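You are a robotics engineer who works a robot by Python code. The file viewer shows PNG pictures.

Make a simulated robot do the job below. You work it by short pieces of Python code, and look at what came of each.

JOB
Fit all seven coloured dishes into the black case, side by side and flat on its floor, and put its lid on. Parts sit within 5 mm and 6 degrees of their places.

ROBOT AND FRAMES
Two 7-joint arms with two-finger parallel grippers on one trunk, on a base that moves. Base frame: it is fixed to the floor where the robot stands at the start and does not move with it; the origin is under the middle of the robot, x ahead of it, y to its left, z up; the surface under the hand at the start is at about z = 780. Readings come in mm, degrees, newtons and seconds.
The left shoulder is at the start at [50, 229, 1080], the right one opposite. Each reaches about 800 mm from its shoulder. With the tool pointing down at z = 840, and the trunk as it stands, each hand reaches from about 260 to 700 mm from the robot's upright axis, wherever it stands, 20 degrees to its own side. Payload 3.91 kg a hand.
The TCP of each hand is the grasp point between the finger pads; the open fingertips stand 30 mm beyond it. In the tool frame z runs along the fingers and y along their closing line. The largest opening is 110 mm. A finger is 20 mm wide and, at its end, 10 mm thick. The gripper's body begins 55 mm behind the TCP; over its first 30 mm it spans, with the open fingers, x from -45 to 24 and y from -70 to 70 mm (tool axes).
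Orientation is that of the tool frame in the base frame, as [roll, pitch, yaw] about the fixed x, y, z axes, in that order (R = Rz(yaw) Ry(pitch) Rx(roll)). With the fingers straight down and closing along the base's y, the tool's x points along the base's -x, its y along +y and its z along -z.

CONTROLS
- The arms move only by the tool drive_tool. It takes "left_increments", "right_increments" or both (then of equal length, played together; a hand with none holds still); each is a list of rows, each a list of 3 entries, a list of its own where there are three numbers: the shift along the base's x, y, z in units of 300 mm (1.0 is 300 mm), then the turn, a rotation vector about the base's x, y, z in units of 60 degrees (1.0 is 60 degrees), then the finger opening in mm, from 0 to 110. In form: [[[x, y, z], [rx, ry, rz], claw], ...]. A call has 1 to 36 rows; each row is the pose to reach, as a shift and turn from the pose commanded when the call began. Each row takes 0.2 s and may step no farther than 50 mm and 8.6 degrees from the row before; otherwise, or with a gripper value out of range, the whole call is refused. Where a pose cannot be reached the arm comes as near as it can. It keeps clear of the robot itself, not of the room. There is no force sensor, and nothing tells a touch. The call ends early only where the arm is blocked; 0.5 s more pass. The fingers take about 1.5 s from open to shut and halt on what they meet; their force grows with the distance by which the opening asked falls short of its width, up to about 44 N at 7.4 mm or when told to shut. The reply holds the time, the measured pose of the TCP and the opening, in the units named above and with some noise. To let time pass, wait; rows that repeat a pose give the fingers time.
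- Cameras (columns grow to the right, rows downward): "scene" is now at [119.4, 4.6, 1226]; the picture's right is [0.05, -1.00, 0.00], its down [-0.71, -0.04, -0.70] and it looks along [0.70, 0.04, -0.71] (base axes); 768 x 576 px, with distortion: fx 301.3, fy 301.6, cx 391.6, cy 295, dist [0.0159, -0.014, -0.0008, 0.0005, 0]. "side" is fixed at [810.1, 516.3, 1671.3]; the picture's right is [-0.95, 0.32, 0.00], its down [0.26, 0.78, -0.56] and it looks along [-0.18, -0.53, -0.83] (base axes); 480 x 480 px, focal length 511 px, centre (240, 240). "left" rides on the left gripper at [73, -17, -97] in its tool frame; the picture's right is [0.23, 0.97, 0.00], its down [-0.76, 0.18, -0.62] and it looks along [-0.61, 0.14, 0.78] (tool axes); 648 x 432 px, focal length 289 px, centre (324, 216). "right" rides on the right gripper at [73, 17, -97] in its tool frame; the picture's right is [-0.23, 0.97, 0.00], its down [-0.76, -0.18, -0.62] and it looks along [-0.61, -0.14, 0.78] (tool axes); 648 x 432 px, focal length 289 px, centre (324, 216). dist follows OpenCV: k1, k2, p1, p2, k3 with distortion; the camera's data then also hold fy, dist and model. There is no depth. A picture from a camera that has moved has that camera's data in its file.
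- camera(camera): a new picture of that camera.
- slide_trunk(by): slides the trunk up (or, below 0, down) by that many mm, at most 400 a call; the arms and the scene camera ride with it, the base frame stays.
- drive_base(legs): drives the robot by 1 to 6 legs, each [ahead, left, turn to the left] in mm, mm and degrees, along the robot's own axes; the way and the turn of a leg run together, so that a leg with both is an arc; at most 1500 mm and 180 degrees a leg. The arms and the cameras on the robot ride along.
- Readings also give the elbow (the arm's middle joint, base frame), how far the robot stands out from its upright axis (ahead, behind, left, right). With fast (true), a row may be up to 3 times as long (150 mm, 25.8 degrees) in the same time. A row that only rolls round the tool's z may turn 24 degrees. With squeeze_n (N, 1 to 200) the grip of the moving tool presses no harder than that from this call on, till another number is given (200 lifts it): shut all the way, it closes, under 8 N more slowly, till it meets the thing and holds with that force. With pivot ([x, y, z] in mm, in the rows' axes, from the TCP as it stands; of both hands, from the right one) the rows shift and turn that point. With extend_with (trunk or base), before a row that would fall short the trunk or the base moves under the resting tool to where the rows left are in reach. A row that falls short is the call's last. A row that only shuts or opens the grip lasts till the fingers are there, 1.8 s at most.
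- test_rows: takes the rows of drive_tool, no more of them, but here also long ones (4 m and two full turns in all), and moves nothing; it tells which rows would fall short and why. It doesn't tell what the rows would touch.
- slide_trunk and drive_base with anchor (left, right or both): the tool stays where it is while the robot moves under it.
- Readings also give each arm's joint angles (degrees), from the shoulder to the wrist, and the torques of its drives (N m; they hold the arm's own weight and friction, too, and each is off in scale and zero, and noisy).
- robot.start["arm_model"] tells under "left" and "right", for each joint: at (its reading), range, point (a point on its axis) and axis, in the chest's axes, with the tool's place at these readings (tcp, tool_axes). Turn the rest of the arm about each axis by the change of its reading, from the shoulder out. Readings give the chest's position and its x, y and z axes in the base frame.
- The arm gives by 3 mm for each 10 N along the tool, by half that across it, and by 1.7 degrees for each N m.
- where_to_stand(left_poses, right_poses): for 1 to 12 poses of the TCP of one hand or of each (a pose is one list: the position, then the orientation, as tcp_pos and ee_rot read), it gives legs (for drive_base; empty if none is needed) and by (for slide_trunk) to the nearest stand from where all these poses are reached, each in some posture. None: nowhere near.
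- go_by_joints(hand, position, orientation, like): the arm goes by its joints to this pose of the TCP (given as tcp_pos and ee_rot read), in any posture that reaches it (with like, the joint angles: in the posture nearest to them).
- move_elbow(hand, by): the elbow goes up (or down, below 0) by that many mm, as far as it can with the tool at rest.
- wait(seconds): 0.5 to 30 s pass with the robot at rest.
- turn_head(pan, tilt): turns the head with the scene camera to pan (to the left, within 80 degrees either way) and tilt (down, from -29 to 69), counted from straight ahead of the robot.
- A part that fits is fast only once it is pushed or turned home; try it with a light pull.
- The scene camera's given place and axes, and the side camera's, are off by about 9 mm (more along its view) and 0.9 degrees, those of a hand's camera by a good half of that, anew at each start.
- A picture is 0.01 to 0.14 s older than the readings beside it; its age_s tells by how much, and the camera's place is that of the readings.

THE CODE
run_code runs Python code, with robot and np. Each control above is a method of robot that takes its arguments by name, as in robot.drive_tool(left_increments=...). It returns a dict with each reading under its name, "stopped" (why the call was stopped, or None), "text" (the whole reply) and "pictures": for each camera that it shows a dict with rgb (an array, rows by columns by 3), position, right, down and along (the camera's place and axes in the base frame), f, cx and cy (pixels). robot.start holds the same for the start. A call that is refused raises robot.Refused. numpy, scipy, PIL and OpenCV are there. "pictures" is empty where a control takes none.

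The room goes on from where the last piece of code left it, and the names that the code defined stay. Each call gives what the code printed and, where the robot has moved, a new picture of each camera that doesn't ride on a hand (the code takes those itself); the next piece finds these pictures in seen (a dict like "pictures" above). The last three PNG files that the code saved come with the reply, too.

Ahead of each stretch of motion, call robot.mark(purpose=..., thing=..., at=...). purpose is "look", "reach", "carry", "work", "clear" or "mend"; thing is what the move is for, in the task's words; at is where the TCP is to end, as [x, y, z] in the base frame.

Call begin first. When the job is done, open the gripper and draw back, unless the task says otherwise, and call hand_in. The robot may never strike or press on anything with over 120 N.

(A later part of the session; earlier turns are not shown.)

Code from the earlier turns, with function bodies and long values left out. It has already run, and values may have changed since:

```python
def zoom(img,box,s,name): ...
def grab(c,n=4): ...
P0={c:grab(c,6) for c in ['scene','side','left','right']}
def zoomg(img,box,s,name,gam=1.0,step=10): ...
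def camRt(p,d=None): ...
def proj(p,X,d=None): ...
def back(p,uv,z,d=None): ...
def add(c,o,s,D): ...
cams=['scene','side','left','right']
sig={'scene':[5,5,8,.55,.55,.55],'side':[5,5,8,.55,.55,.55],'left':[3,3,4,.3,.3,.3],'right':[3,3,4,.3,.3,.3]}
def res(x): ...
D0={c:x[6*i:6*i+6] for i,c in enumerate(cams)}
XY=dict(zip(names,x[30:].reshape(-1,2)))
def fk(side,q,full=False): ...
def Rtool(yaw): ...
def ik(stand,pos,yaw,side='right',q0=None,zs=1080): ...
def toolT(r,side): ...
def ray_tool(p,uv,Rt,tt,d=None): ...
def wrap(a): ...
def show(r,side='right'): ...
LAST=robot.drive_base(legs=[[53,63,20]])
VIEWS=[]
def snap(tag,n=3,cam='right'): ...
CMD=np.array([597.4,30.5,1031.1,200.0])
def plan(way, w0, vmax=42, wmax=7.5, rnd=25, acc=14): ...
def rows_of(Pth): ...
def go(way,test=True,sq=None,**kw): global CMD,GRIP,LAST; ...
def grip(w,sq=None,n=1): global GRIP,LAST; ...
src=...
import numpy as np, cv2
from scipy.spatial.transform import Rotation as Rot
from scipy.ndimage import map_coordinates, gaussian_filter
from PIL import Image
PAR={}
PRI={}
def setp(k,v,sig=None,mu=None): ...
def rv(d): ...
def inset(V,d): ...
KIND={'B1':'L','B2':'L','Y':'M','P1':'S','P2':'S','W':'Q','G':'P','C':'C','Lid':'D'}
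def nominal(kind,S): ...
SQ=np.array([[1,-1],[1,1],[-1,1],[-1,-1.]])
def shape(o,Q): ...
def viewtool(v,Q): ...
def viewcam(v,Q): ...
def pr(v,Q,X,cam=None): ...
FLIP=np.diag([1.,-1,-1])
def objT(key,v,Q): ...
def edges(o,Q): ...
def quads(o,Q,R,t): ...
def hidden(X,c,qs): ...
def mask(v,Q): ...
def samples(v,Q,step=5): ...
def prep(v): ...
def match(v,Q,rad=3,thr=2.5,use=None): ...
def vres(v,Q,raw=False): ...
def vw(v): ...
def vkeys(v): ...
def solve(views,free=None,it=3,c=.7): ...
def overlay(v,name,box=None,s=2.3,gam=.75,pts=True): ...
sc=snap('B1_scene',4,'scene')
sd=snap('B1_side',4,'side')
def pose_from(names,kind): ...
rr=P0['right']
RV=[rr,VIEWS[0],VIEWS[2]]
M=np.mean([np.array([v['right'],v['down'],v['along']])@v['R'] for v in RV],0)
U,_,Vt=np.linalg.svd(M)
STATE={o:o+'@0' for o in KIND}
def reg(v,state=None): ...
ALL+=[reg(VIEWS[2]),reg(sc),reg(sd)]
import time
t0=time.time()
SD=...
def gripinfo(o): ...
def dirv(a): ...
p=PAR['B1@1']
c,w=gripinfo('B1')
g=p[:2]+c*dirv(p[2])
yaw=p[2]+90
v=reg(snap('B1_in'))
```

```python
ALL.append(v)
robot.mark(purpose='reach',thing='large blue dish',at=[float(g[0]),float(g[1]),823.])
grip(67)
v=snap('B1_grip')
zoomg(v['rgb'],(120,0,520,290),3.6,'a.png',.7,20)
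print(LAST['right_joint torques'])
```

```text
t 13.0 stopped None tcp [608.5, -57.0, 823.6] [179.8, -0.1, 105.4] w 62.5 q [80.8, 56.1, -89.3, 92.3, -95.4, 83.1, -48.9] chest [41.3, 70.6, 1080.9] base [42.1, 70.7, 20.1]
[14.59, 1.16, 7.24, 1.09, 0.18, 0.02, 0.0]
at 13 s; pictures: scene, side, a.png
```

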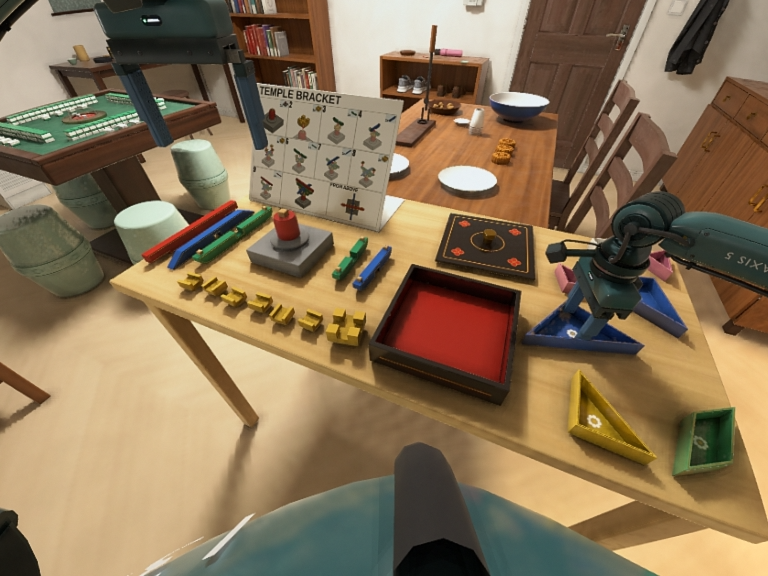

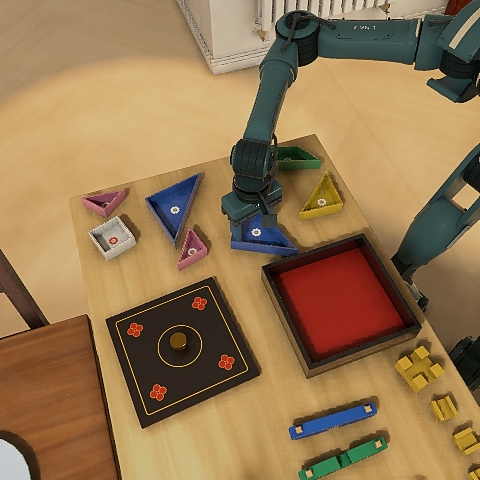

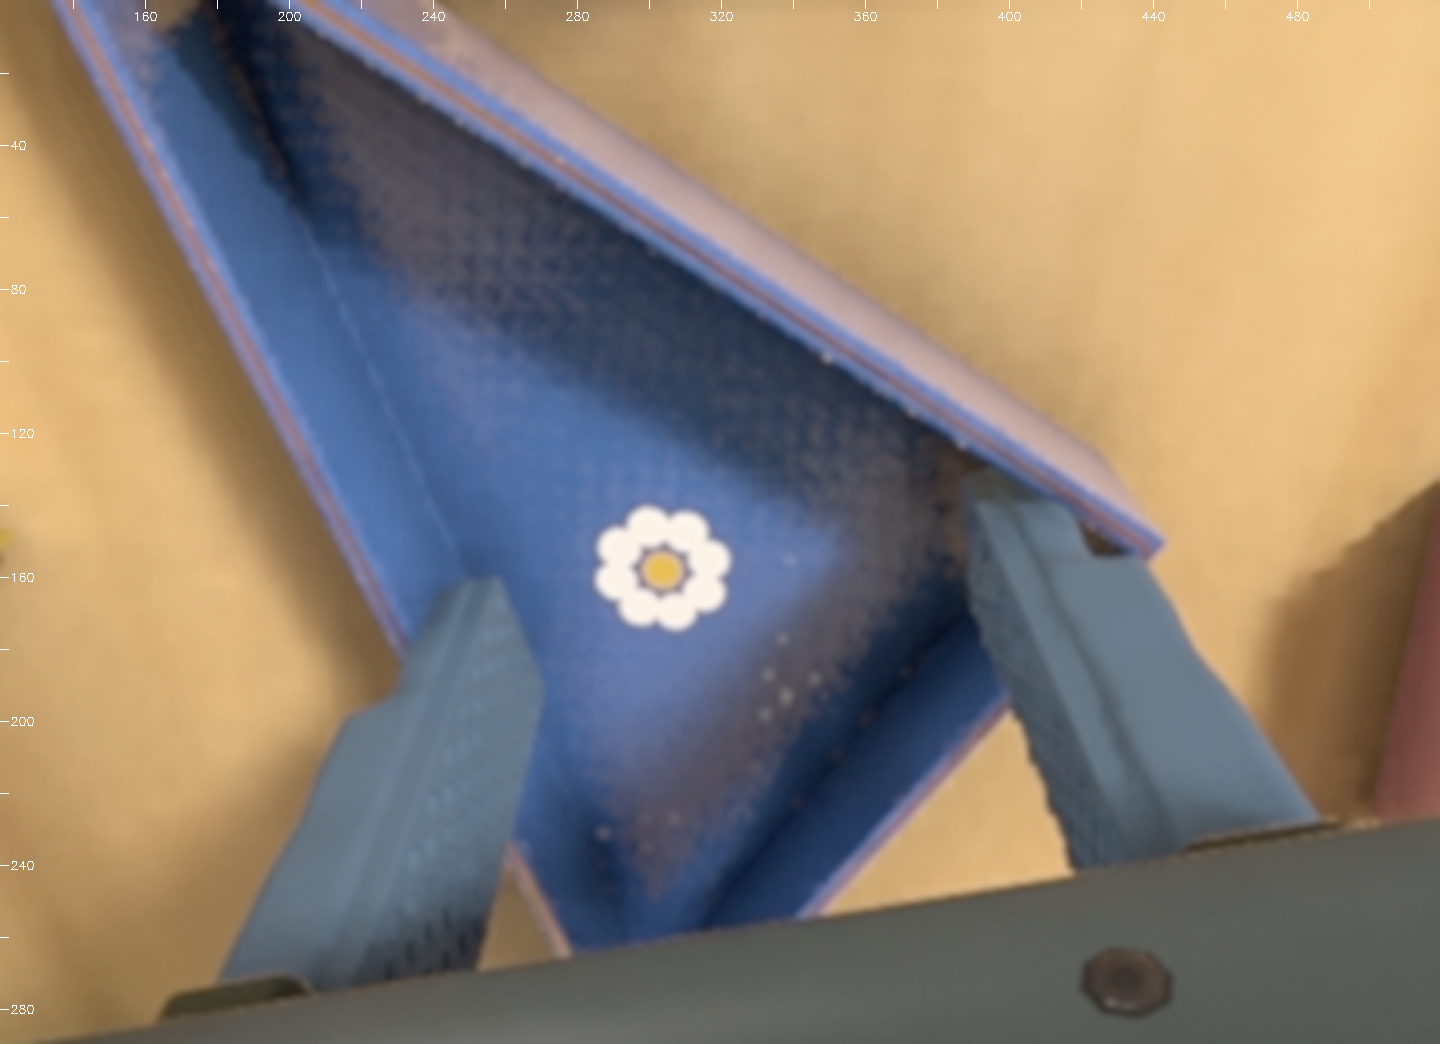

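```python
robot.mark(purpose='carry',thing='large blue dish',at=[514.,96.,833.])
go([[CMD[0],CMD[1],892,CMD[3],67]],acc=10)
v2=snap('B1_lift')
zoomg(v2['rgb'],(0,0,648,330),2.3,'a.png',.75,20)
print(LAST['right_joint torques'])
```

```text
6 rows; cmd [607.   -57.69 892.   105.09] 67.0
t 14.5 stopped None tcp [606.6, -58.7, 891.4] [179.8, 0.0, 105.3] w 62.5 q [88.7, 57.2, -87.8, 94.1, -90.6, 90.9, -48.4] chest [41.4, 70.5, 1080.3] base [42.1, 70.7, 20.1]
[15.86, 0.81, 7.65, 0.4, 0.2, 0.06, 0.09]
at 15 s; pictures: scene, side, a.png
```

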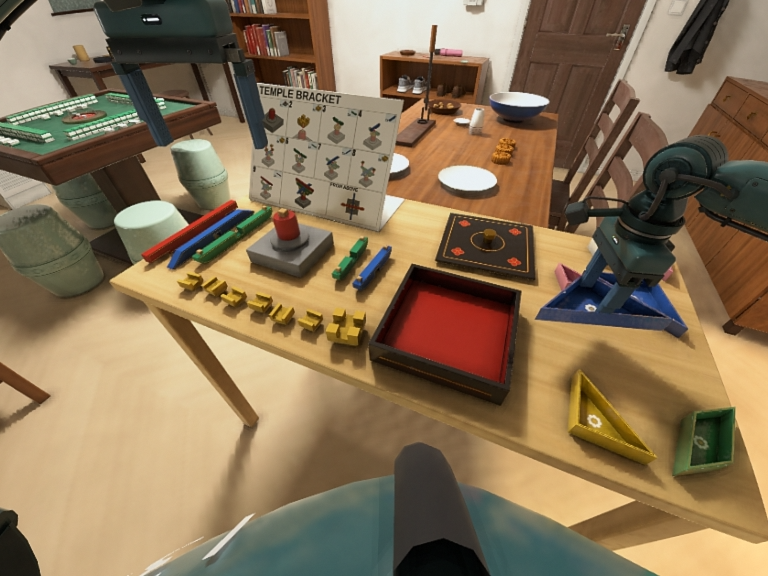

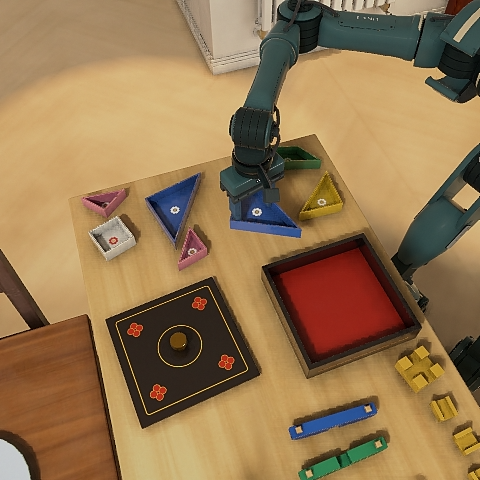

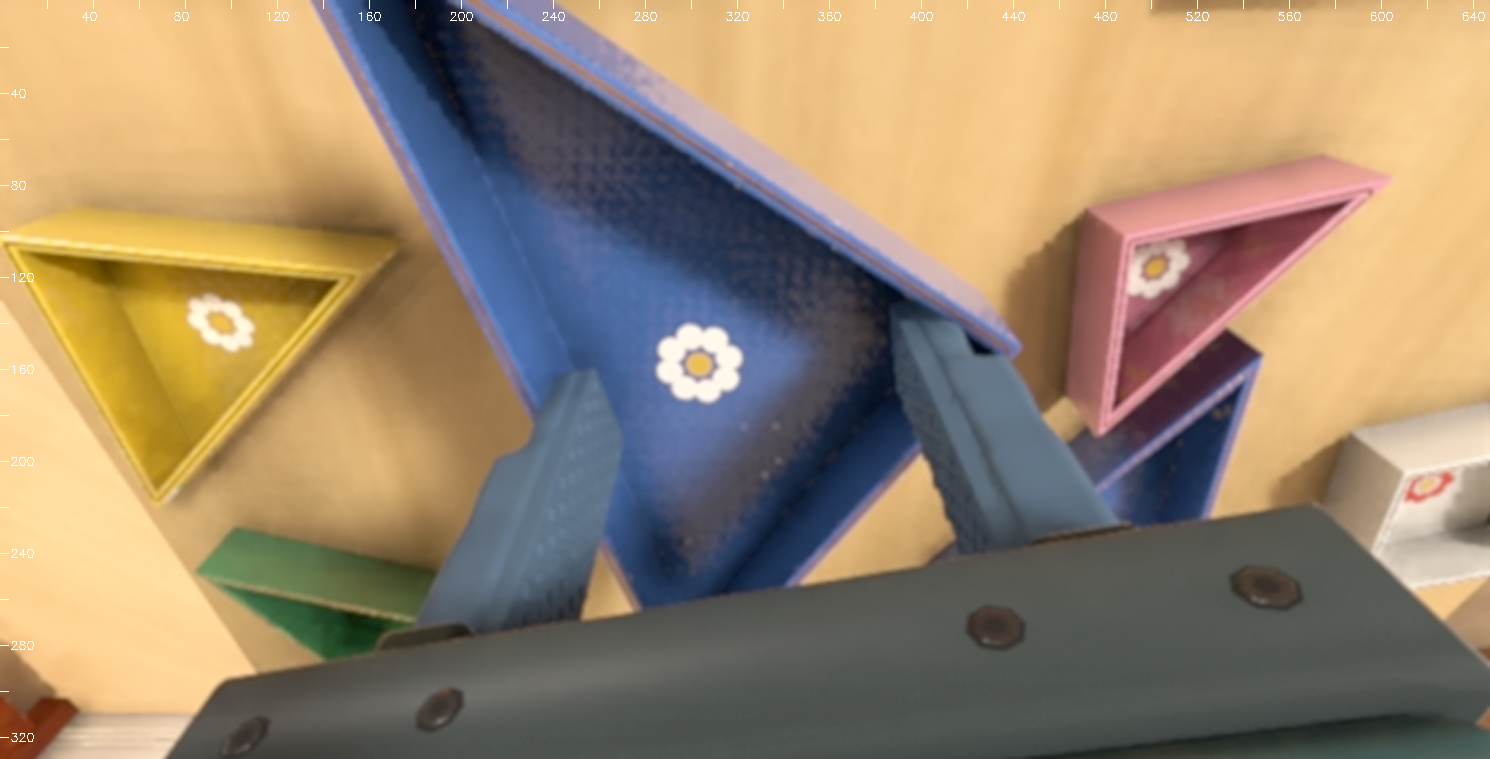

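```python
setp('h:B1',[0,10.85,-90,-44.3,0,0],[3,3,3,2,1,1])
STATE['B1']='h:B1'
ALL+=[reg(v2)]
for rad in (4,2.5,2):
    match(v2,PAR,rad); solve([v2],free=lambda k:k.startswith('v:') or k.startswith('h:'),it=2,c=rad/4)
print(PAR['h:B1'],PAR['v:B1_lift'])
def layout(eps=.01):
    S=PAR['dish'][0]/200*(1+eps)
    L={'B1':(0,-200/3,90),'B2':(-200/3,0,0),'Y':(200/3,200/3,45),'P2':(250/3,-50,180),'P1':(0,100/3,270),'W':(50,0,0),'G':(-25,75,0)}
    return {k:np.array([u*S,w*S,a]) for k,(u,w,a) in L.items()}
def R2(a): c,s=dirv(a); return np.array([[c,-s],[s,c]])
def world(l): C=PAR[STATE['C']]; return np.r_[C[:2]+R2(C[2])@l[:2],C[2]+l[2]]
def tcp_for(o,pw,near):
    h=PAR['h:'+o]; yaw=pw[2]-h[2]; yaw=near+wrap(yaw-near); xy=pw[:2]-R2(yaw)@h[:2]
    return xy,yaw
LAY=layout()
xy,yaw=tcp_for('B1',world(LAY['B1']),180); print(xy,yaw)
robot.mark(purpose='carry',thing='large blue dish',at=[float(xy[0]),float(xy[1]),833.])
go([[xy[0],xy[1],900,yaw,67],[xy[0],xy[1],877,yaw,67]],rnd=15,acc=10)
v=reg(snap('B1_over')); ALL.append(v)
for rad in (4,2.5,2):
    match(v,PAR,rad); solve([v],free=lambda k:k.startswith('v:') or k.startswith('h:'),it=2,c=rad/4)
print(PAR['h:B1'],PAR['v:B1_over'])
overlay(v,'a.png')
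```

```text
[  0.19  10.6  -89.13 -45.5   -0.02  -0.01] [ 0.24  0.36  0.75 -0.02  0.03  0.04]
[514.55  96.4 ] 180.5363117323268
15 rows; cmd [514.55  96.4  877.   180.54] 67.0
t 17.9 stopped None tcp [513.6, 98.2, 877.5] [-180.0, 0.3, -179.1] w 62.4 q [87.3, 37.1, -88.8, 102.3, -92.5, 90.0, -95.6] chest [41.3, 70.6, 1080.7] base [42.1, 70.7, 20.1]
[  0.15  10.62 -89.25 -45.64  -0.17   0.29] [-0.22 -0.24  0.48 -0.03  0.    0.01]
at 18 s; pictures: scene, side, a.png
```

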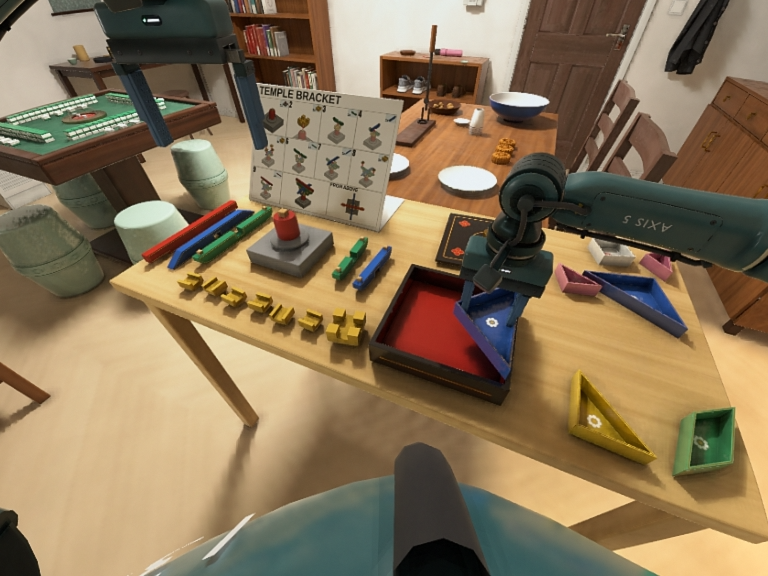

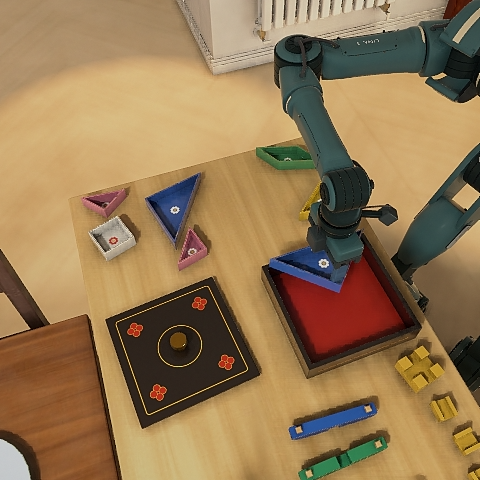

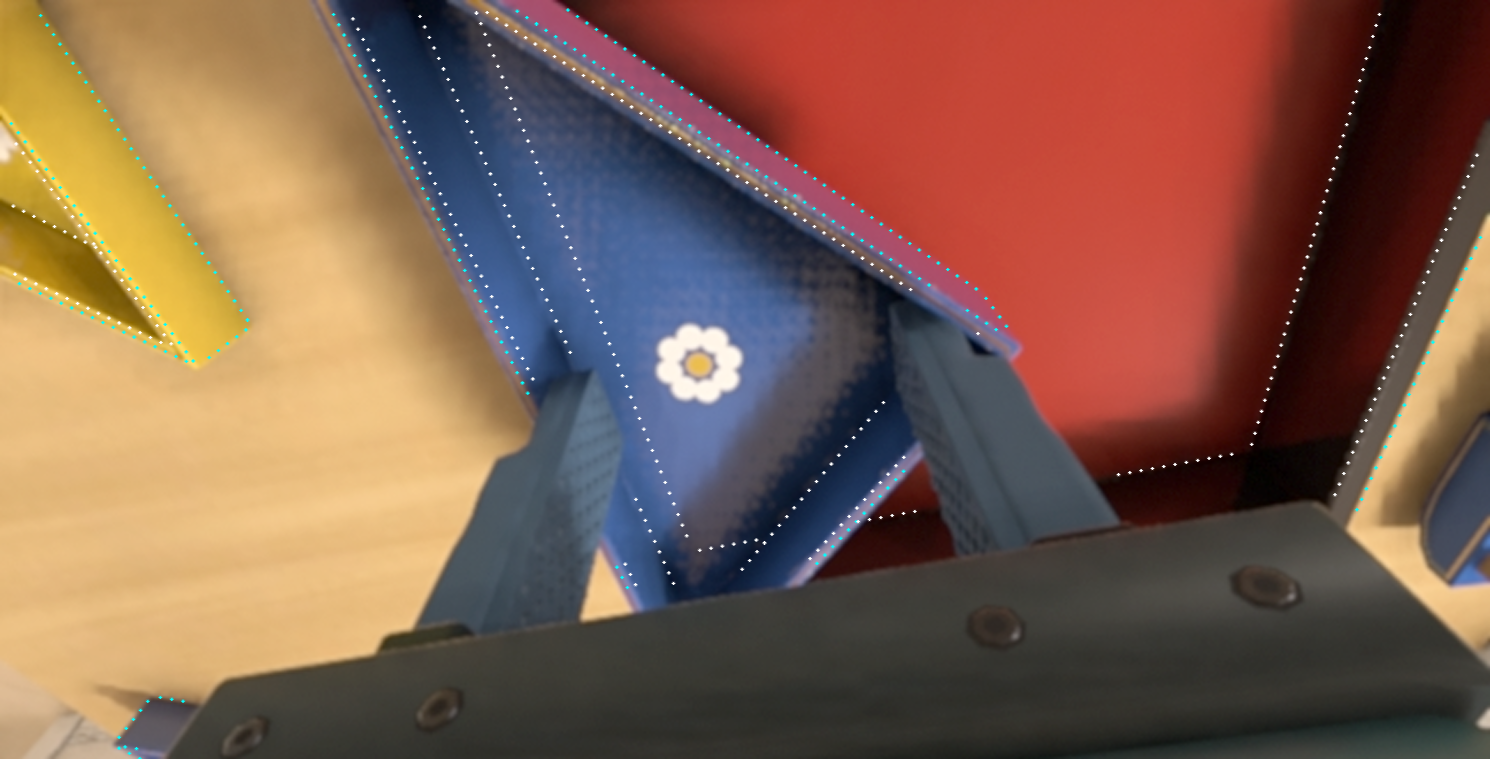

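```python
vg=[x for x in VIEWS if x['tag']=='B1_grip'][0]
ims=prep(vg)
def prof(p0,p1,R=12):
    p0=np.array(p0,float);p1=np.array(p1,float); t=(p1-p0)/np.linalg.norm(p1-p0); n=np.array([-t[1],t[0]]); d=np.arange(-R,R+.01,.25)
    Pn=p0+np.linspace(0,1,30)[:,None,None]*(p1-p0)+d[None,:,None]*n-.5
    return d,np.stack([map_coordinates(vg['rgb'][...,c].astype(float),[Pn[...,1],Pn[...,0]],order=3).mean(0) for c in range(3)],-1)
img=np.full((900,1300,3),255,np.uint8)
for k,(a,b) in enumerate([((120+130/3.6,115/3.6),(120+190/3.6,232/3.6)),((120+600/3.6,182/3.6),(120+700/3.6,247/3.6)),((120+870/3.6,860/3.6),(120+950/3.6,770/3.6))]):
    d,pf=prof(a,b)
    for x in range(-12,13): cv2.line(img,(650+50*x,0),(650+50*x,900),(220,220,220),1)
    for c,col in enumerate([(255,0,0),(0,160,0),(0,0,255)]):
        cv2.polylines(img,[np.c_[650+50*d,300*k+290-pf[:,c]*1.2].astype(np.int32)],False,col,2)
Image.fromarray(img).save('a.png')
```

```text
at 18 s; pictures: a.png
```

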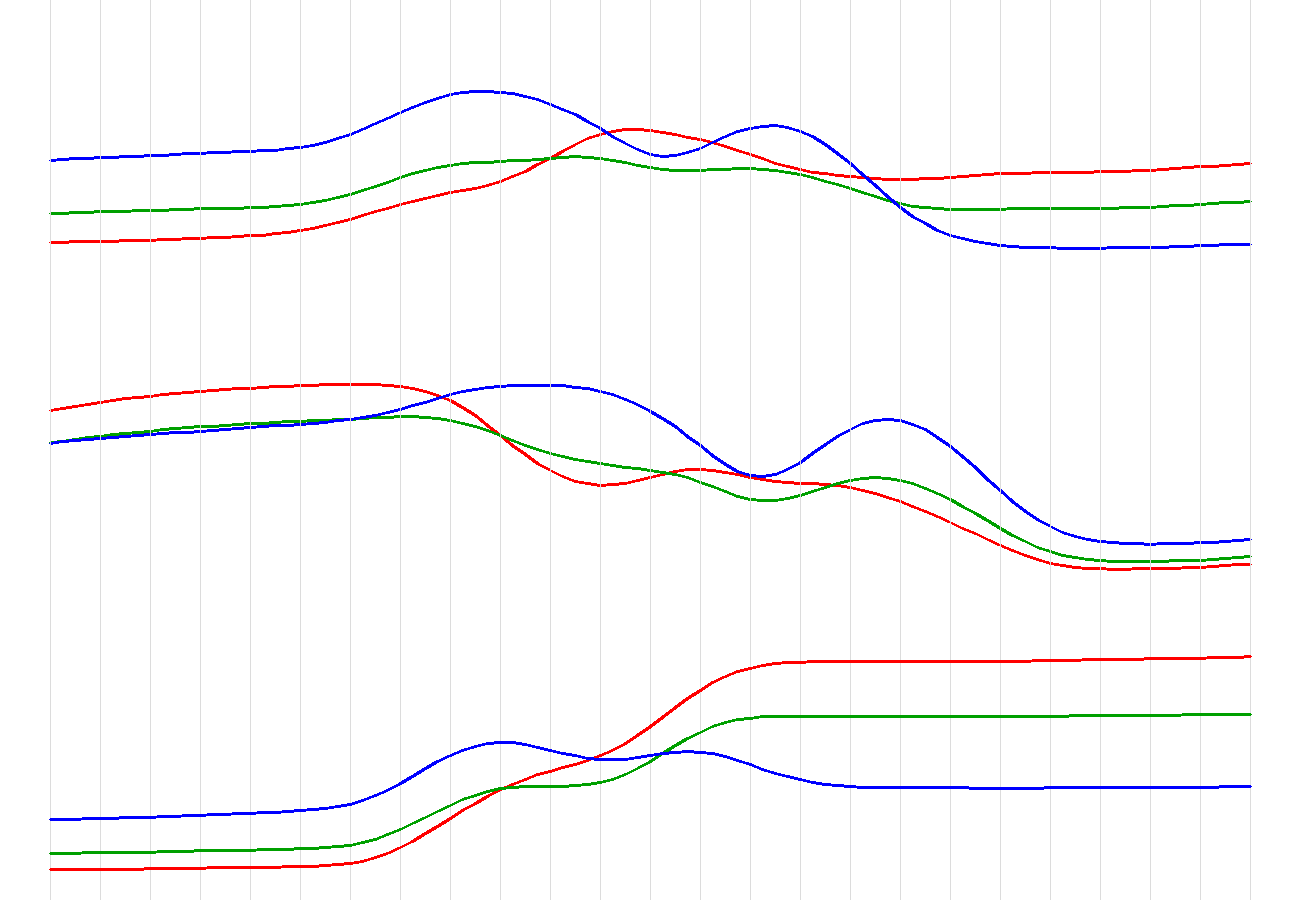

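```python
src2='''
from scipy.special import ndtr
def hidden(X,c,qs):
    D=X-c; L=np.linalg.norm(D,axis=1); hid=np.zeros(len(X),bool)
    for q in qs:
        if len(q)==3:
            a,u,w=q; n=np.cross(u,w); den=D@n; den[np.abs(den)<1e-9]=1e-9; s=((a-c)@n)/den; H=c+D*s[:,None]-a
            al=H@u/(u@u); be=H@w/(w@w)
            hid|=(s>0)&((1-s)*L>.3)&(al>=0)&(al<=1)&(be>=-.02)&(be<=1)
        else:
            V,zz,R,t=q; cl=R.T@(c-t); Dl=D@R; s=(zz-cl[2])/Dl[:,2]; H=cl[:2]+Dl[:,:2]*s[:,None]
            E=np.roll(V,-1,0)-V; ins=np.all(E[None,:,0]*(H[:,None,1]-V[None,:,1])-E[None,:,1]*(H[:,None,0]-V[None,:,0])>0,1)
            hid|=ins&(s>0)&((1-s)*L>.5)
    return hid
def quads(o,Q,R,t):
    O,I,h,f,l=shape(o,Q); out=[]
    for V in ([O,I] if I is not None else [O]):
        for i in range(len(V)):
            a=np.r_[V[i],l]; b=np.r_[V[(i+1)%len(V)],l]
            out.append((R@a+t,R@(b-a),R@np.array([0,0,h-l])))
    out.append((O,f if f is not None else h,R,t))
    return out
def edges(o,Q):
    O,I,h,f,l=shape(o,Q); n=len(O); E=[]
    def z(V,zz): return np.c_[V,np.full(len(V),zz)]
    rings=[('ot',z(O,h)),('ob',z(O,l))]+([('it',z(I,h)),('if',z(I,f))] if I is not None else [])
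    if KIND[o] not in 'CD': rings.append(('rc',z((O+I)/2,h)))
    for nm,V in rings:
        for i in range(n): E.append((nm,i,V[i],V[(i+1)%n]))
    for i in range(n): E.append(('ov',i,np.r_[O[i],l],np.r_[O[i],h]))
    return E
def rimfit(pf,d,w,shifts,sg=1.05):
    out=[]
    for s in shifts:
        x=d-s; a=ndtr((x+w/2)/sg); b=ndtr((x-w/2)/sg); ln=ndtr((x+w*.13)/sg)-ndtr((x-w*.13)/sg)
        wt=1/(1+np.exp((np.abs(x)-w/2-2.6)/.4))
        B=np.c_[1-a,a-b,ln,b]*wt[:,None]; Y=pf*wt[:,None]
        co=np.linalg.lstsq(B,Y,rcond=None)[0]; r=((B@co-Y)**2).sum()
        m=(Y*wt[:,None]).sum(0)/(wt*wt).sum(); tot=((Y-wt[:,None]*m)**2).sum()
        # the line is browner (less blue) than the rim
        pen=0 if co[2,2]<0 else .15
        out.append((r+20)/(tot+20)+pen)
    return np.array(out)
WID=[]
def match(v,Q,rad=3,thr=2.5,widths=False):
    ims=prep(v); S=samples(v,Q); out=[]; d=np.arange(-rad-1,rad+1.01,.25)
    seps={(e['o'],e['i']):e for e in S if e['nm']=='ot' and e['sep'] is not None}
    for e in S:
        uv,n=e['uv'],e['n']; tg=np.c_[n[:,1],-n[:,0]]; isd=KIND[e['o']] not in 'CD'
        eo=seps.get((e['o'],e['i'])); wide=eo is not None and v['name']=='right' and np.median(np.abs(eo['sep']))>3.6
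        if e['nm']=='rc':
            if not wide: continue
            ws=np.interp(e['s'],eo['s'],np.abs(eo['sep'])); G=np.array_split(np.arange(len(uv)),max(1,len(uv)//3))
            sh=np.arange(-rad,rad+.01,.25); dd=np.arange(-rad-11,rad+11.01,.5); C=[];pfs=[]
            for g in G:
                Pn=np.concatenate([uv[g][:,None,:]+k*tg[g][:,None,:]+dd[None,:,None]*n[g][:,None,:]-.5 for k in (-1.6,0,1.6)])
                pf=np.stack([map_coordinates(v['rgb'][...,c].astype(np.float32),[Pn[...,1],Pn[...,0]],order=1,mode='nearest').mean(0) for c in range(3)],-1)
                pfs.append(pf); C.append(np.log(rimfit(pf,dd,ws[g].mean(),sh)+.004))
            C=np.array(C); sg_=np.array([e['s'][g].mean() for g in G]); u=(sg_-sg_[0])/max(sg_[-1]-sg_[0],1e-9); best=(1e9,0)
            for a in range(len(sh)):
                for b in range(len(sh)):
                    k=np.round(a+(b-a)*u).astype(int); c=C[np.arange(len(G)),k].mean()+.03*(sh[a]**2+sh[b]**2)/rad
                    if c<best[0]: best=(c,k)
            ss=[];mm=[];nn=[];ww=[];oo=[]
            for gi,g in enumerate(G):
                k0=best[1][gi]; lo,hi=max(1,k0-3),min(len(sh)-1,k0+4)
                if hi<=lo: continue
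                k=lo+C[gi,lo:hi].argmin(); a,b,c=C[gi,k-1:k+2]
                if b>a or b>c or b>np.log(.12): continue
                off=sh[k]+.25*.5*(a-c)/(a-2*b+c+1e-9); j=g[len(g)//2]
                ss.append(e['s'][j]);mm.append(uv[j]+off*n[j]);nn.append(n[j]);ww.append(1.3 if b<np.log(.04) else .7);oo.append(off)
                if widths:
                    fs=np.arange(.7,1.4,.05); cs=[rimfit(pfs[gi],dd,ws[g].mean()*f,off+np.arange(-.75,.8,.25)).min() for f in fs]
                    WID.append((e['o'],ws[g].mean(),fs[np.argmin(cs)]*Q['dish'][2],min(cs)))
            if len(ss)>=1: out.append(dict(o=e['o'],j=e['j'],nm='rc',i=e['i'],front=e['front'],s=np.array(ss),m=np.array(mm),n=np.array(nn),w=np.array(ww)/np.sqrt(max(1,len(ss)/5)),off=np.array(oo)))
            continue
        if isd and (e['nm']=='it' or (e['nm']=='ot' and (wide or e['front']))): continue
        if v['name']=='right' and isd and e['nm']=='if' and not wide: continue
        prof=0
        for k in (-1.5,0,1.5):
            Pn=uv[:,None,:]+k*tg[:,None,:]+d[None,:,None]*n[:,None,:]-.5
            prof=prof+np.stack([map_coordinates(im,[Pn[...,1],Pn[...,0]],order=1,mode='nearest') for im in ims],-1)/3
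        g=np.linalg.norm(prof[:,4:]-prof[:,:-4],axis=-1); dd=d[2:-2]
        g=gaussian_filter(g,(0,1.0))
        pk=np.zeros_like(g,bool); pk[:,1:-1]=(g[:,1:-1]>g[:,:-2])&(g[:,1:-1]>=g[:,2:])
        sc=np.where(pk&(g>thr),g*np.exp(-.5*(dd/(.6*rad))**2),0)
        if e['sep'] is not None and (e['nm']=='it' or e['front']): sc[np.abs(e['sep'])<2.5]=0
        k=sc.argmax(1); ok=sc.max(1)>0; k=np.clip(k,1,len(dd)-2); r=np.arange(len(k))
        a,b,c=g[r,k-1],g[r,k],g[r,k+1]; off=dd[k]+.25*np.clip(.5*(a-c)/(a-2*b+c-1e-9),-1,1)
        if ok.sum()<2: continue
        w=np.clip(b/12,.25,1)*(.5 if e['nm']=='if' else 1)*(1 if v['name']=='right' else .7)
        out.append(dict(o=e['o'],j=e['j'],nm=e['nm'],i=e['i'],front=e['front'],s=e['s'][ok],m=(uv+off[:,None]*n)[ok],n=n[ok],w=w[ok]/np.sqrt(max(1,ok.sum()/6)),off=off[ok]))
    v['M']=out; return out
_ov=overlay
def overlay(v,name,box=None,s=2.3,gam=.75):
    H,W=v['rgb'].shape[:2]; x0,y0,x1,y1=box or ((0,0,W,330) if v['name']=='right' else (0,0,W,H))
    im=(255*(v['rgb'][y0:y1,x0:x1]/255.)**gam).astype(np.uint8); im=np.ascontiguousarray(cv2.resize(im,None,fx=s,fy=s,interpolation=cv2.INTER_CUBIC))
    for e in samples(v,PAR):
        if e['nm']=='rc': continue
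        for p in e['uv']:
            q=((p-[x0,y0])*s-.5)*16; cv2.circle(im,(int(q[0]),int(q[1])),18,(0,255,255) if e['nm'] in('ot','ob','ov') else (255,255,255),-1,cv2.LINE_AA,4)
    Image.fromarray(im).save(name)
'''
open('vis2.py','w').write(src2); exec(src2)
setp('dish',[198.6,.9,3.5,26.5,3],[3,1,.01,2,1.5])
PAR['h:B1'][:]=[0,10.6,-90,-45,0,0]
for x in ALL[-3:]:
    for rad in (4,3):
        match(x,PAR,rad); solve([x],free=lambda k:k.startswith('v:') or k.startswith('h:'),it=2,c=rad/4)
    match(x,PAR,2,widths=True); print(x['tag'],PAR['h:B1'],PAR['v:'+x['tag']])
Wd=np.array([w[1:] for w in WID]); 
for lo,hi in [(3,5),(5,7),(7,12)]:
    m=(Wd[:,0]>lo)&(Wd[:,0]<=hi)&(Wd[:,2]<.03); print(lo,hi,m.sum(),np.percentile(Wd[m,1],[25,50,75]))
```

```text
B1_in [  0.   10.6 -90.  -45.    0.    0. ] [-0.45 -0.18 -0.69 -0.   -0.08  0.05]
B1_lift [ -1.04   9.69 -89.14 -46.84  -0.19  -0.15] [-0.14  0.41  0.39 -0.06 -0.02  0.13]
B1_over [ -0.47   9.89 -89.47 -44.96   0.12  -0.53] [-0.57  0.03  0.56 -0.01  0.02  0.01]
3 5 27 [2.62 2.98 3.94]
5 7 46 [2.49 2.8  3.33]
7 12 48 [2.8  2.98 3.15]
at 18 s; pictures: none, as the robot has not moved
```

```python
setp('dish',[198.6,.9,3.0,26.5,3],[3,1,.01,2,1.5])
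PAR['h:B1'][:]=[0,10.4,-90,-45,0,0]
rr['pts']=[(a,b,c,2.0) for a,b,c,d in rr['pts']]
so=reg(snap('B1_over_scene',4,'scene')); so['block']=[[[460,150],[768,150],[768,280],[560,262],[556,298],[530,300],[524,330],[505,330],[503,300],[472,312],[458,300]]]
ALL.append(so)
def fitall(views,rads=(3.5,2.5,2),free=None):
    for rad in rads:
        for x in views: match(x,PAR,rad)
        SD=solve(views,free=free,it=2,c=max(.5,rad/4))
    return SD
t0=time.time(); SD=fitall(ALL,(3.5,2.5,2,2)); print(time.time()-t0)
for k in SD: print(k,PAR[k],SD[k])
for x in ALL: print(x['tag'],len(vres(x,PAR)),np.median(np.abs(vres(x,PAR))).round(2))
overlay(ALL[-3],'a.png'); overlay(ALL[-2],'b.png'); overlay(so,'c.png',(360,250,600,420),5.5)
```

```text
Traceback (most recent call last):
  File "code19", line 12, in <module>
    t0=time.time(); SD=fitall(ALL,(3.5,2.5,2,2)); print(time.time()-t0)
                       ~~~~~~^^^^^^^^^^^^^^^^^^^
  File "code19", line 9, in fitall
    for x in views: match(x,PAR,rad)
                    ~~~~~^^^^^^^^^^^
KeyError: 'Rm'
at 18 s; pictures: none, as the robot has not moved
```

```python
def viewtool(v,Q):
    v=v.get('tv',v); d=Q['v:'+v['tag']]; return rv(d[3:])@v['Rm'],v['tm']+d[:3]
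def vkeys(v):
    return ['cam:'+v['name'],'v:'+v['tag'],'dish','case','lid','zt']+list(v['objs'].values())+(['v:'+v['tv']['tag']] if 'tv' in v else [])
so['tv']=ALL[-2]
t0=time.time(); SD=fitall(ALL,(3.5,2.5,2,2)); print(time.time()-t0)
for k in SD: print(k,PAR[k],SD[k])
for x in ALL: print(x['tag'],len(vres(x,PAR)),np.median(np.abs(vres(x,PAR))).round(2))
overlay(ALL[-3],'a.png'); overlay(ALL[-2],'b.png'); overlay(so,'c.png',(360,250,600,420),5.5)
```

```text
90.52196192741394
cam:scene [-4.84  1.36  4.88 -0.15 -0.75  0.29 -0.12] [0.87 1.01 1.47 0.08 0.09 0.09 0.22]
v:start_scene [-0.03 -0.   -0.01 -0.02 -0.01  0.01] [0.5  0.53 0.52 0.07 0.06 0.06]
dish [198.56   0.9    3.    27.22   3.16] [0.54 0.08 0.01 0.1  0.25]
case [108.8  100.71  47.08  10.21] [0.19 0.19 0.28 0.53]
lid [108.9   11.77  11.72] [0.23 0.42 0.49]
zt [780.4] [0.99]
B1@0 [ 611.82 -127.61   15.63] [0.37 0.42 0.13]
B2@0 [ 742.1  -174.26  -31.88] [0.49 0.49 0.14]
Y@0 [434.49 -87.37 131.42] [0.39 0.36 0.12]
P1@0 [736.43 -57.46 150.37] [0.44 0.47 0.19]
P2@0 [ 882.45 -237.56   84.62] [0.77 0.73 0.52]
W@0 [ 884.25 -139.75   63.4 ] [0.68 0.68 0.47]
G@0 [ 458.91 -224.78  -17.21] [0.46 0.4  0.18]
C@0 [512.65 152.75   1.43] [0.49 0.47 0.11]
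Lid@0 [814.85 135.6    5.7 ] [0.69 0.66 0.16]
cam:side [-4.44  1.4   4.3   0.33  0.66 -0.71 -0.08] [2.09 1.95 3.1  0.1  0.11 0.09 0.27]
cam:left [-0.57 -1.06 -0.39  0.23  0.51 -0.31 -0.09] [1.07 1.32 1.66 0.15 0.14 0.13 0.27]
v:start_left [-0.03 -0.03 -0.02 -0.02 -0.03 -0.06] [0.59 0.59 0.59 0.1  0.1  0.1 ]
cam:right [-2.81  4.43  2.22  0.41 -0.54 -0.1  -0.31] [0.38 0.64 0.91 0.06 0.07 0.08 0.15]
v:start_r [ 0.29 -0.15 -0.31 -0.07  0.04 -0.  ] [0.39 0.38 0.35 0.06 0.06 0.05]
v:A_high [-0.42  0.31  0.27  0.02  0.03  0.03] [0.36 0.35 0.3  0.05 0.06 0.04]
v:A_scene [ 0.05 -0.02 -0.04 -0.01  0.   -0.01] [0.45 0.5  0.48 0.06 0.06 0.06]
v:B1_hover [-0.11  0.24 -0.17 -0.02 -0.02 -0.03] [0.28 0.28 0.23 0.06 0.05 0.04]
B1@1 [596.15 -59.96  15.66] [0.35 0.36 0.13]
v:B1_scene [-0.04 -0.06  0.03  0.   -0.   -0.  ] [0.45 0.5  0.49 0.07 0.06 0.06]
v:B1_in [-0.13 -0.4  -0.75 -0.01 -0.05 -0.01] [0.27 0.27 0.24 0.06 0.05 0.04]
v:B1_lift [ 0.14  0.26  0.43 -0.03  0.    0.03] [0.29 0.28 0.23 0.06 0.05 0.04]
h:B1 [ -0.17  10.27 -89.05 -45.08  -0.75  -0.25] [0.36 0.35 0.18 0.99 0.55 0.5 ]
v:B1_over [ 0.22 -0.27  0.56  0.01  0.   -0.  ] [0.35 0.34 0.25 0.05 0.06 0.05]
v:B1_over_scene [-0.01  0.17 -0.01  0.    0.   -0.01] [0.46 0.5  0.49 0.06 0.06 0.06]
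start_scene 826 0.25
start_side 1002 0.24
start_left 824 0.22
start_r 276 0.23
A_high 493 0.25
A_scene 1036 0.2
B1_hover 316 0.24
B1_scene 908 0.18
B1_side 982 0.23
B1_in 297 0.28
B1_lift 364 0.23
B1_over 293 0.24
B1_over_scene 680 0.21
at 18 s; pictures: a.png, b.png, c.png
```

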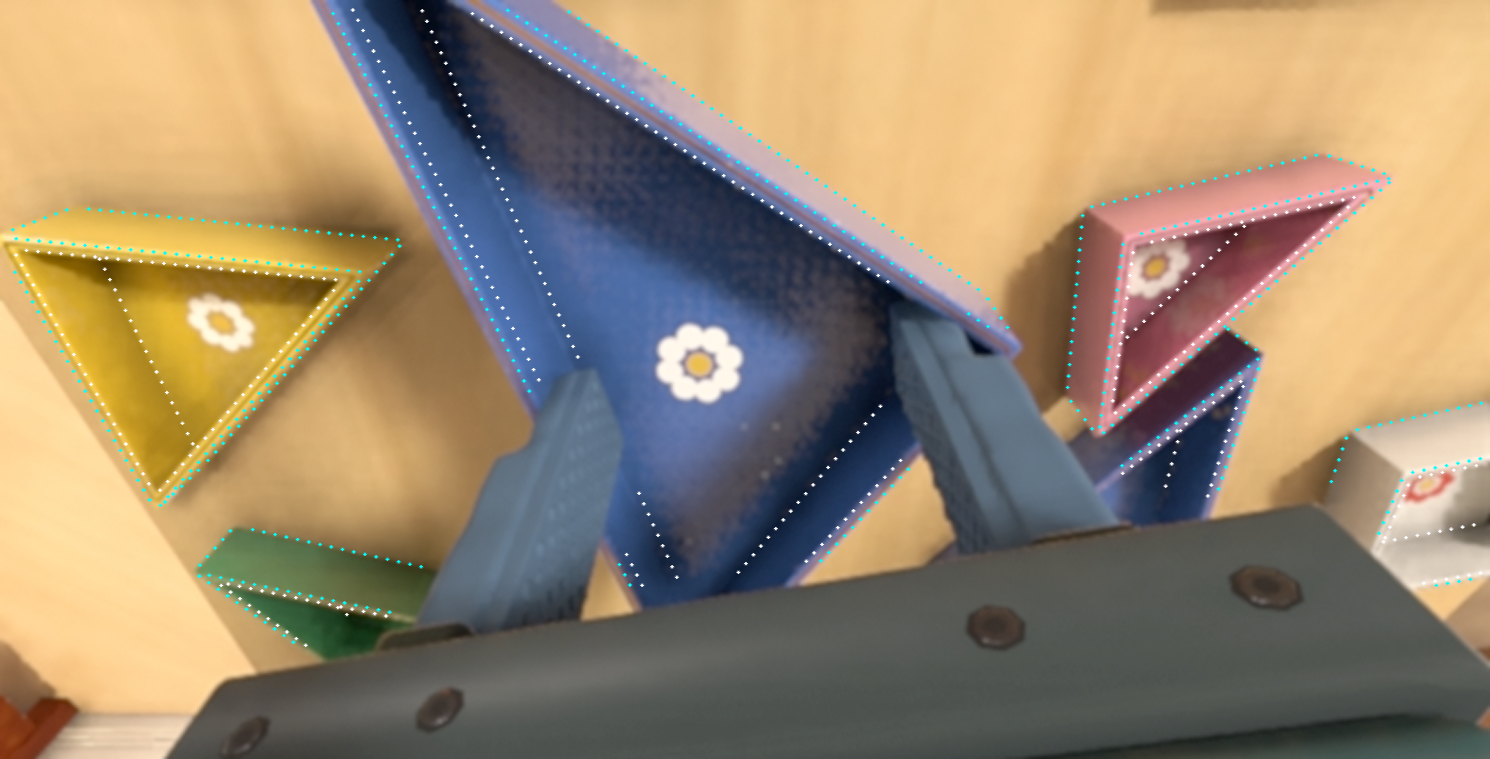

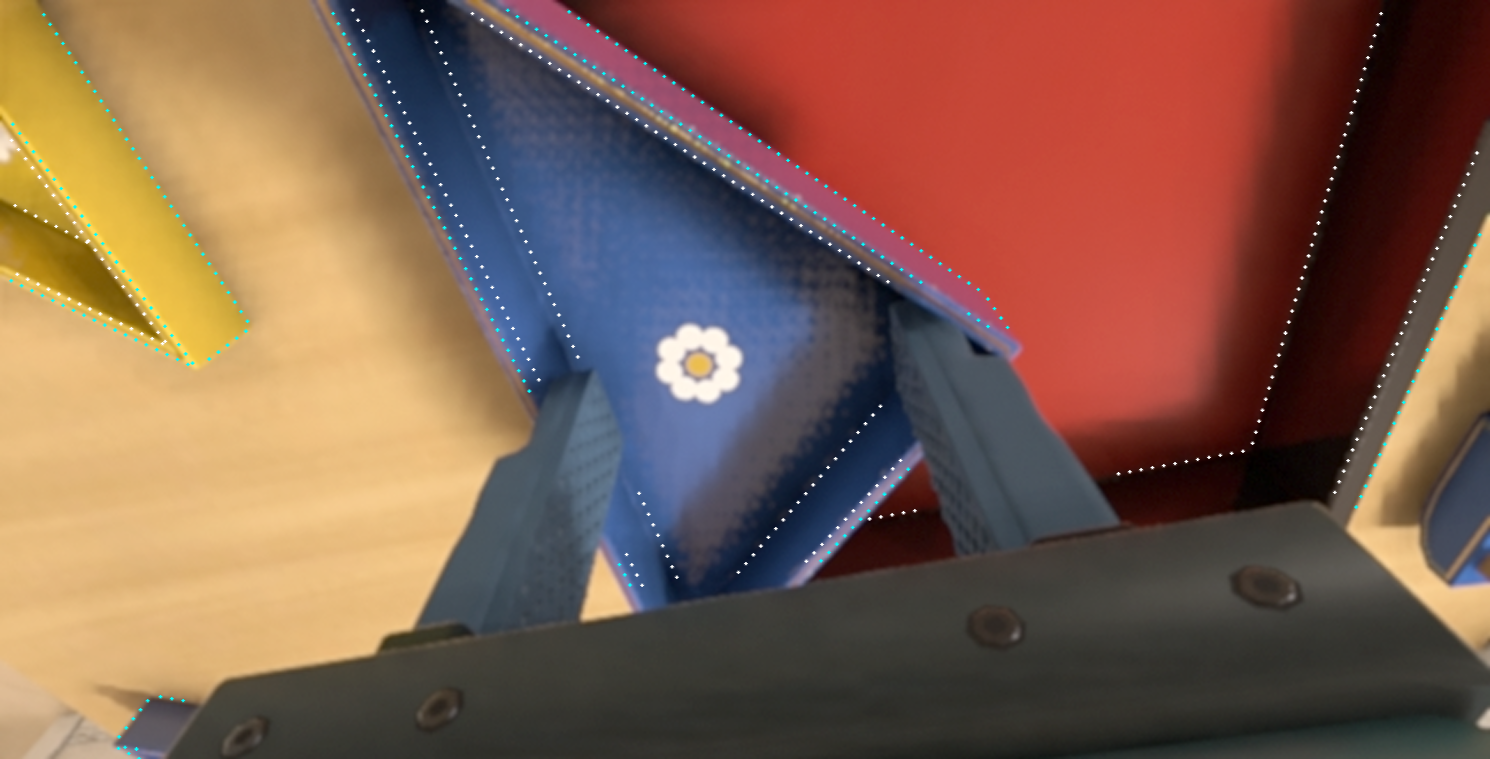

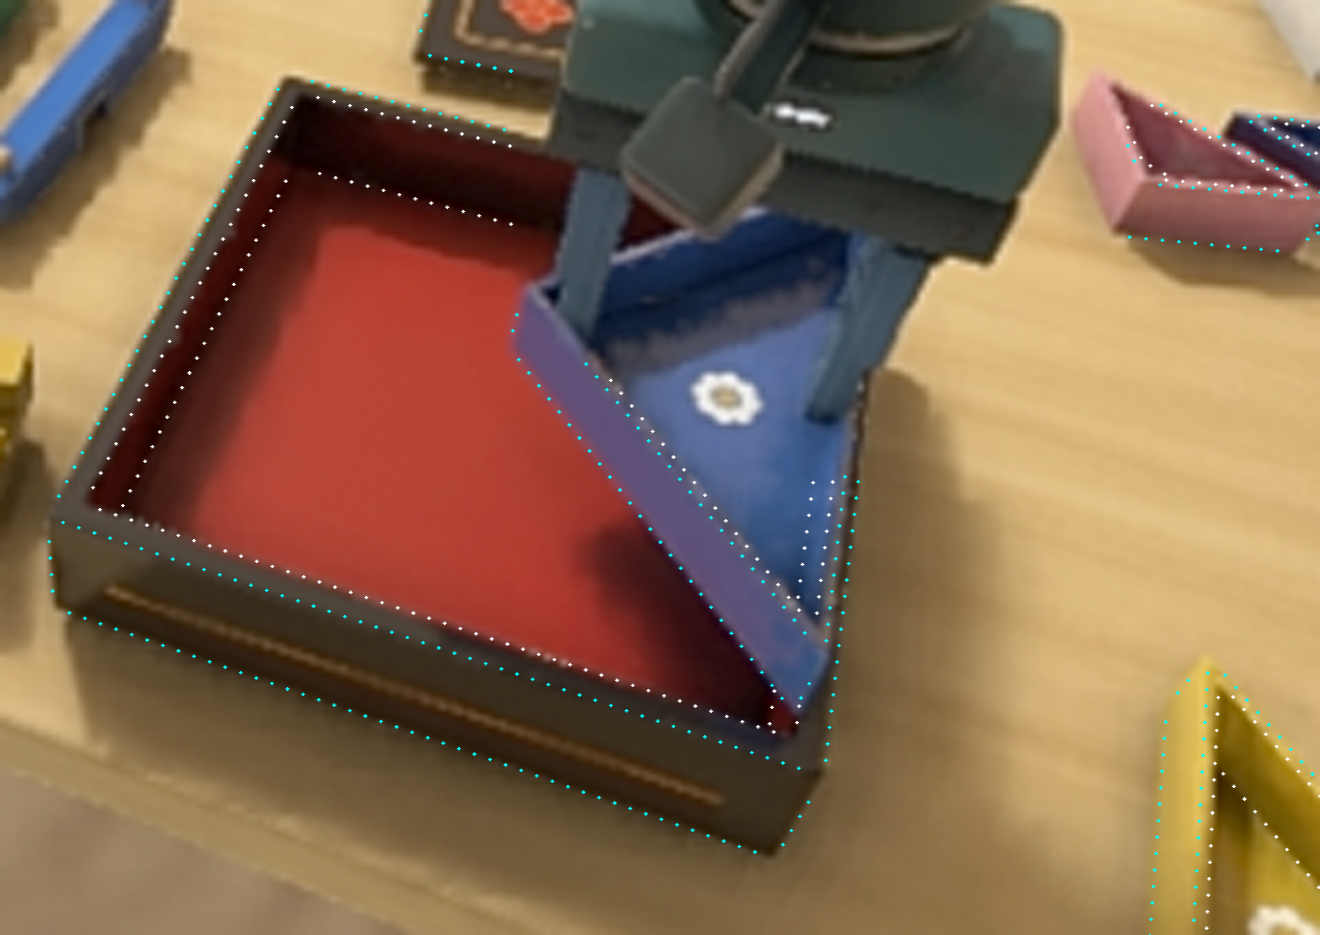

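```python
x=ALL[-3]
PAR['h:B1'][:]=[0,10.4,-90,-44.5,0,0]
for e in match(x,PAR,5):
    if e['o']=='B1': print(e['nm'],e['i'],e['front'],e['off'].round(1),e['w'].round(1)[:3])
overlay(x,'a.png',(120,0,460,280),4.3)
print([ (e['nm'],e['i'],len(e['s']),None if e['sep'] is None else np.median(e['sep']).round(1)) for e in samples(x,PAR) if e['o']=='B1'])
```

```text
ob 0 True [ 1.4  1.5  1.4  1.4  1.2  1.2  1.1  0.9  0.7  0.6  0.6  0.5  0.4  0.3  0.2  0.2  0.2  0.1  0.2 -0.1 -0.2 -0.3 -0.3 -0.6 -0.8 -0.8 -0.7 -0.6 -0.8 -1.  -1.2
 -1.2 -1.4 -1.7 -1.8 -1.7 -2.2 -2.2 -2.4 -2.3 -2.3 -2.5 -2.6] [0.4 0.4 0.4]
if 1 False [-3.4 -0.  -1.   0.   1.   0.4  1.6  0.9  0.7  0.9  1.   5.2  4.9  4.6  4.2  4.1  4.   3.4  3.6  3.2  3.2  3.   3.4  3.3  2.8  2.8  3.   3.4  2.9  2.5  2.2
  2.7  1.1  0.9  3.9  3.6  1.2  1.4  2.4  2.6  2.9] [0.1 0.1 0.1]
if 2 False [-3.8  2.4 -3.9  1.8 -1.9  1.4  1.5  1.8  1.2  0.8  2.5  0.9  0.1  1.   1.  -0.1  0.4  0.3 -1.3 -0.4 -0.5] [0.2 0.1 0.2]
rc 0 True [-0.1 -0.5 -0.9 -1.1 -1.4 -1.7 -2.  -2.2 -2.5 -2.8 -3.1 -3.4 -3.7 -4.1] [0.8 0.8 0.8]
rc 1 False [-0.4 -0.2 -0.4 -0.7 -0.7 -0.7 -0.9 -1.2 -1.4 -1.7 -2.2] [0.9 0.9 0.9]
rc 2 False [-0.1 -0.4 -0.6 -0.9] [1.3 1.3 1.3]
ov 0 True [-0.8 -1.1 -1.2 -1. ] [1. 1. 1.]
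[('ot', 0, 45, np.float64(-8.5)), ('ot', 1, 40, np.float64(-7.2)), ('ot', 2, 11, np.float64(-4.7)), ('ob', 0, 43, None), ('it', 0, 43, np.float64(8.7)), ('it', 1, 41, np.float64(7.1)), ('it', 2, 14, np.float64(4.7)), ('if', 1, 43, None), ('if', 2, 21, None), ('rc', 0, 43, None), ('rc', 1, 40, None), ('rc', 2, 12, None), ('ov', 0, 4, None)]
at 18 s; pictures: a.png
```

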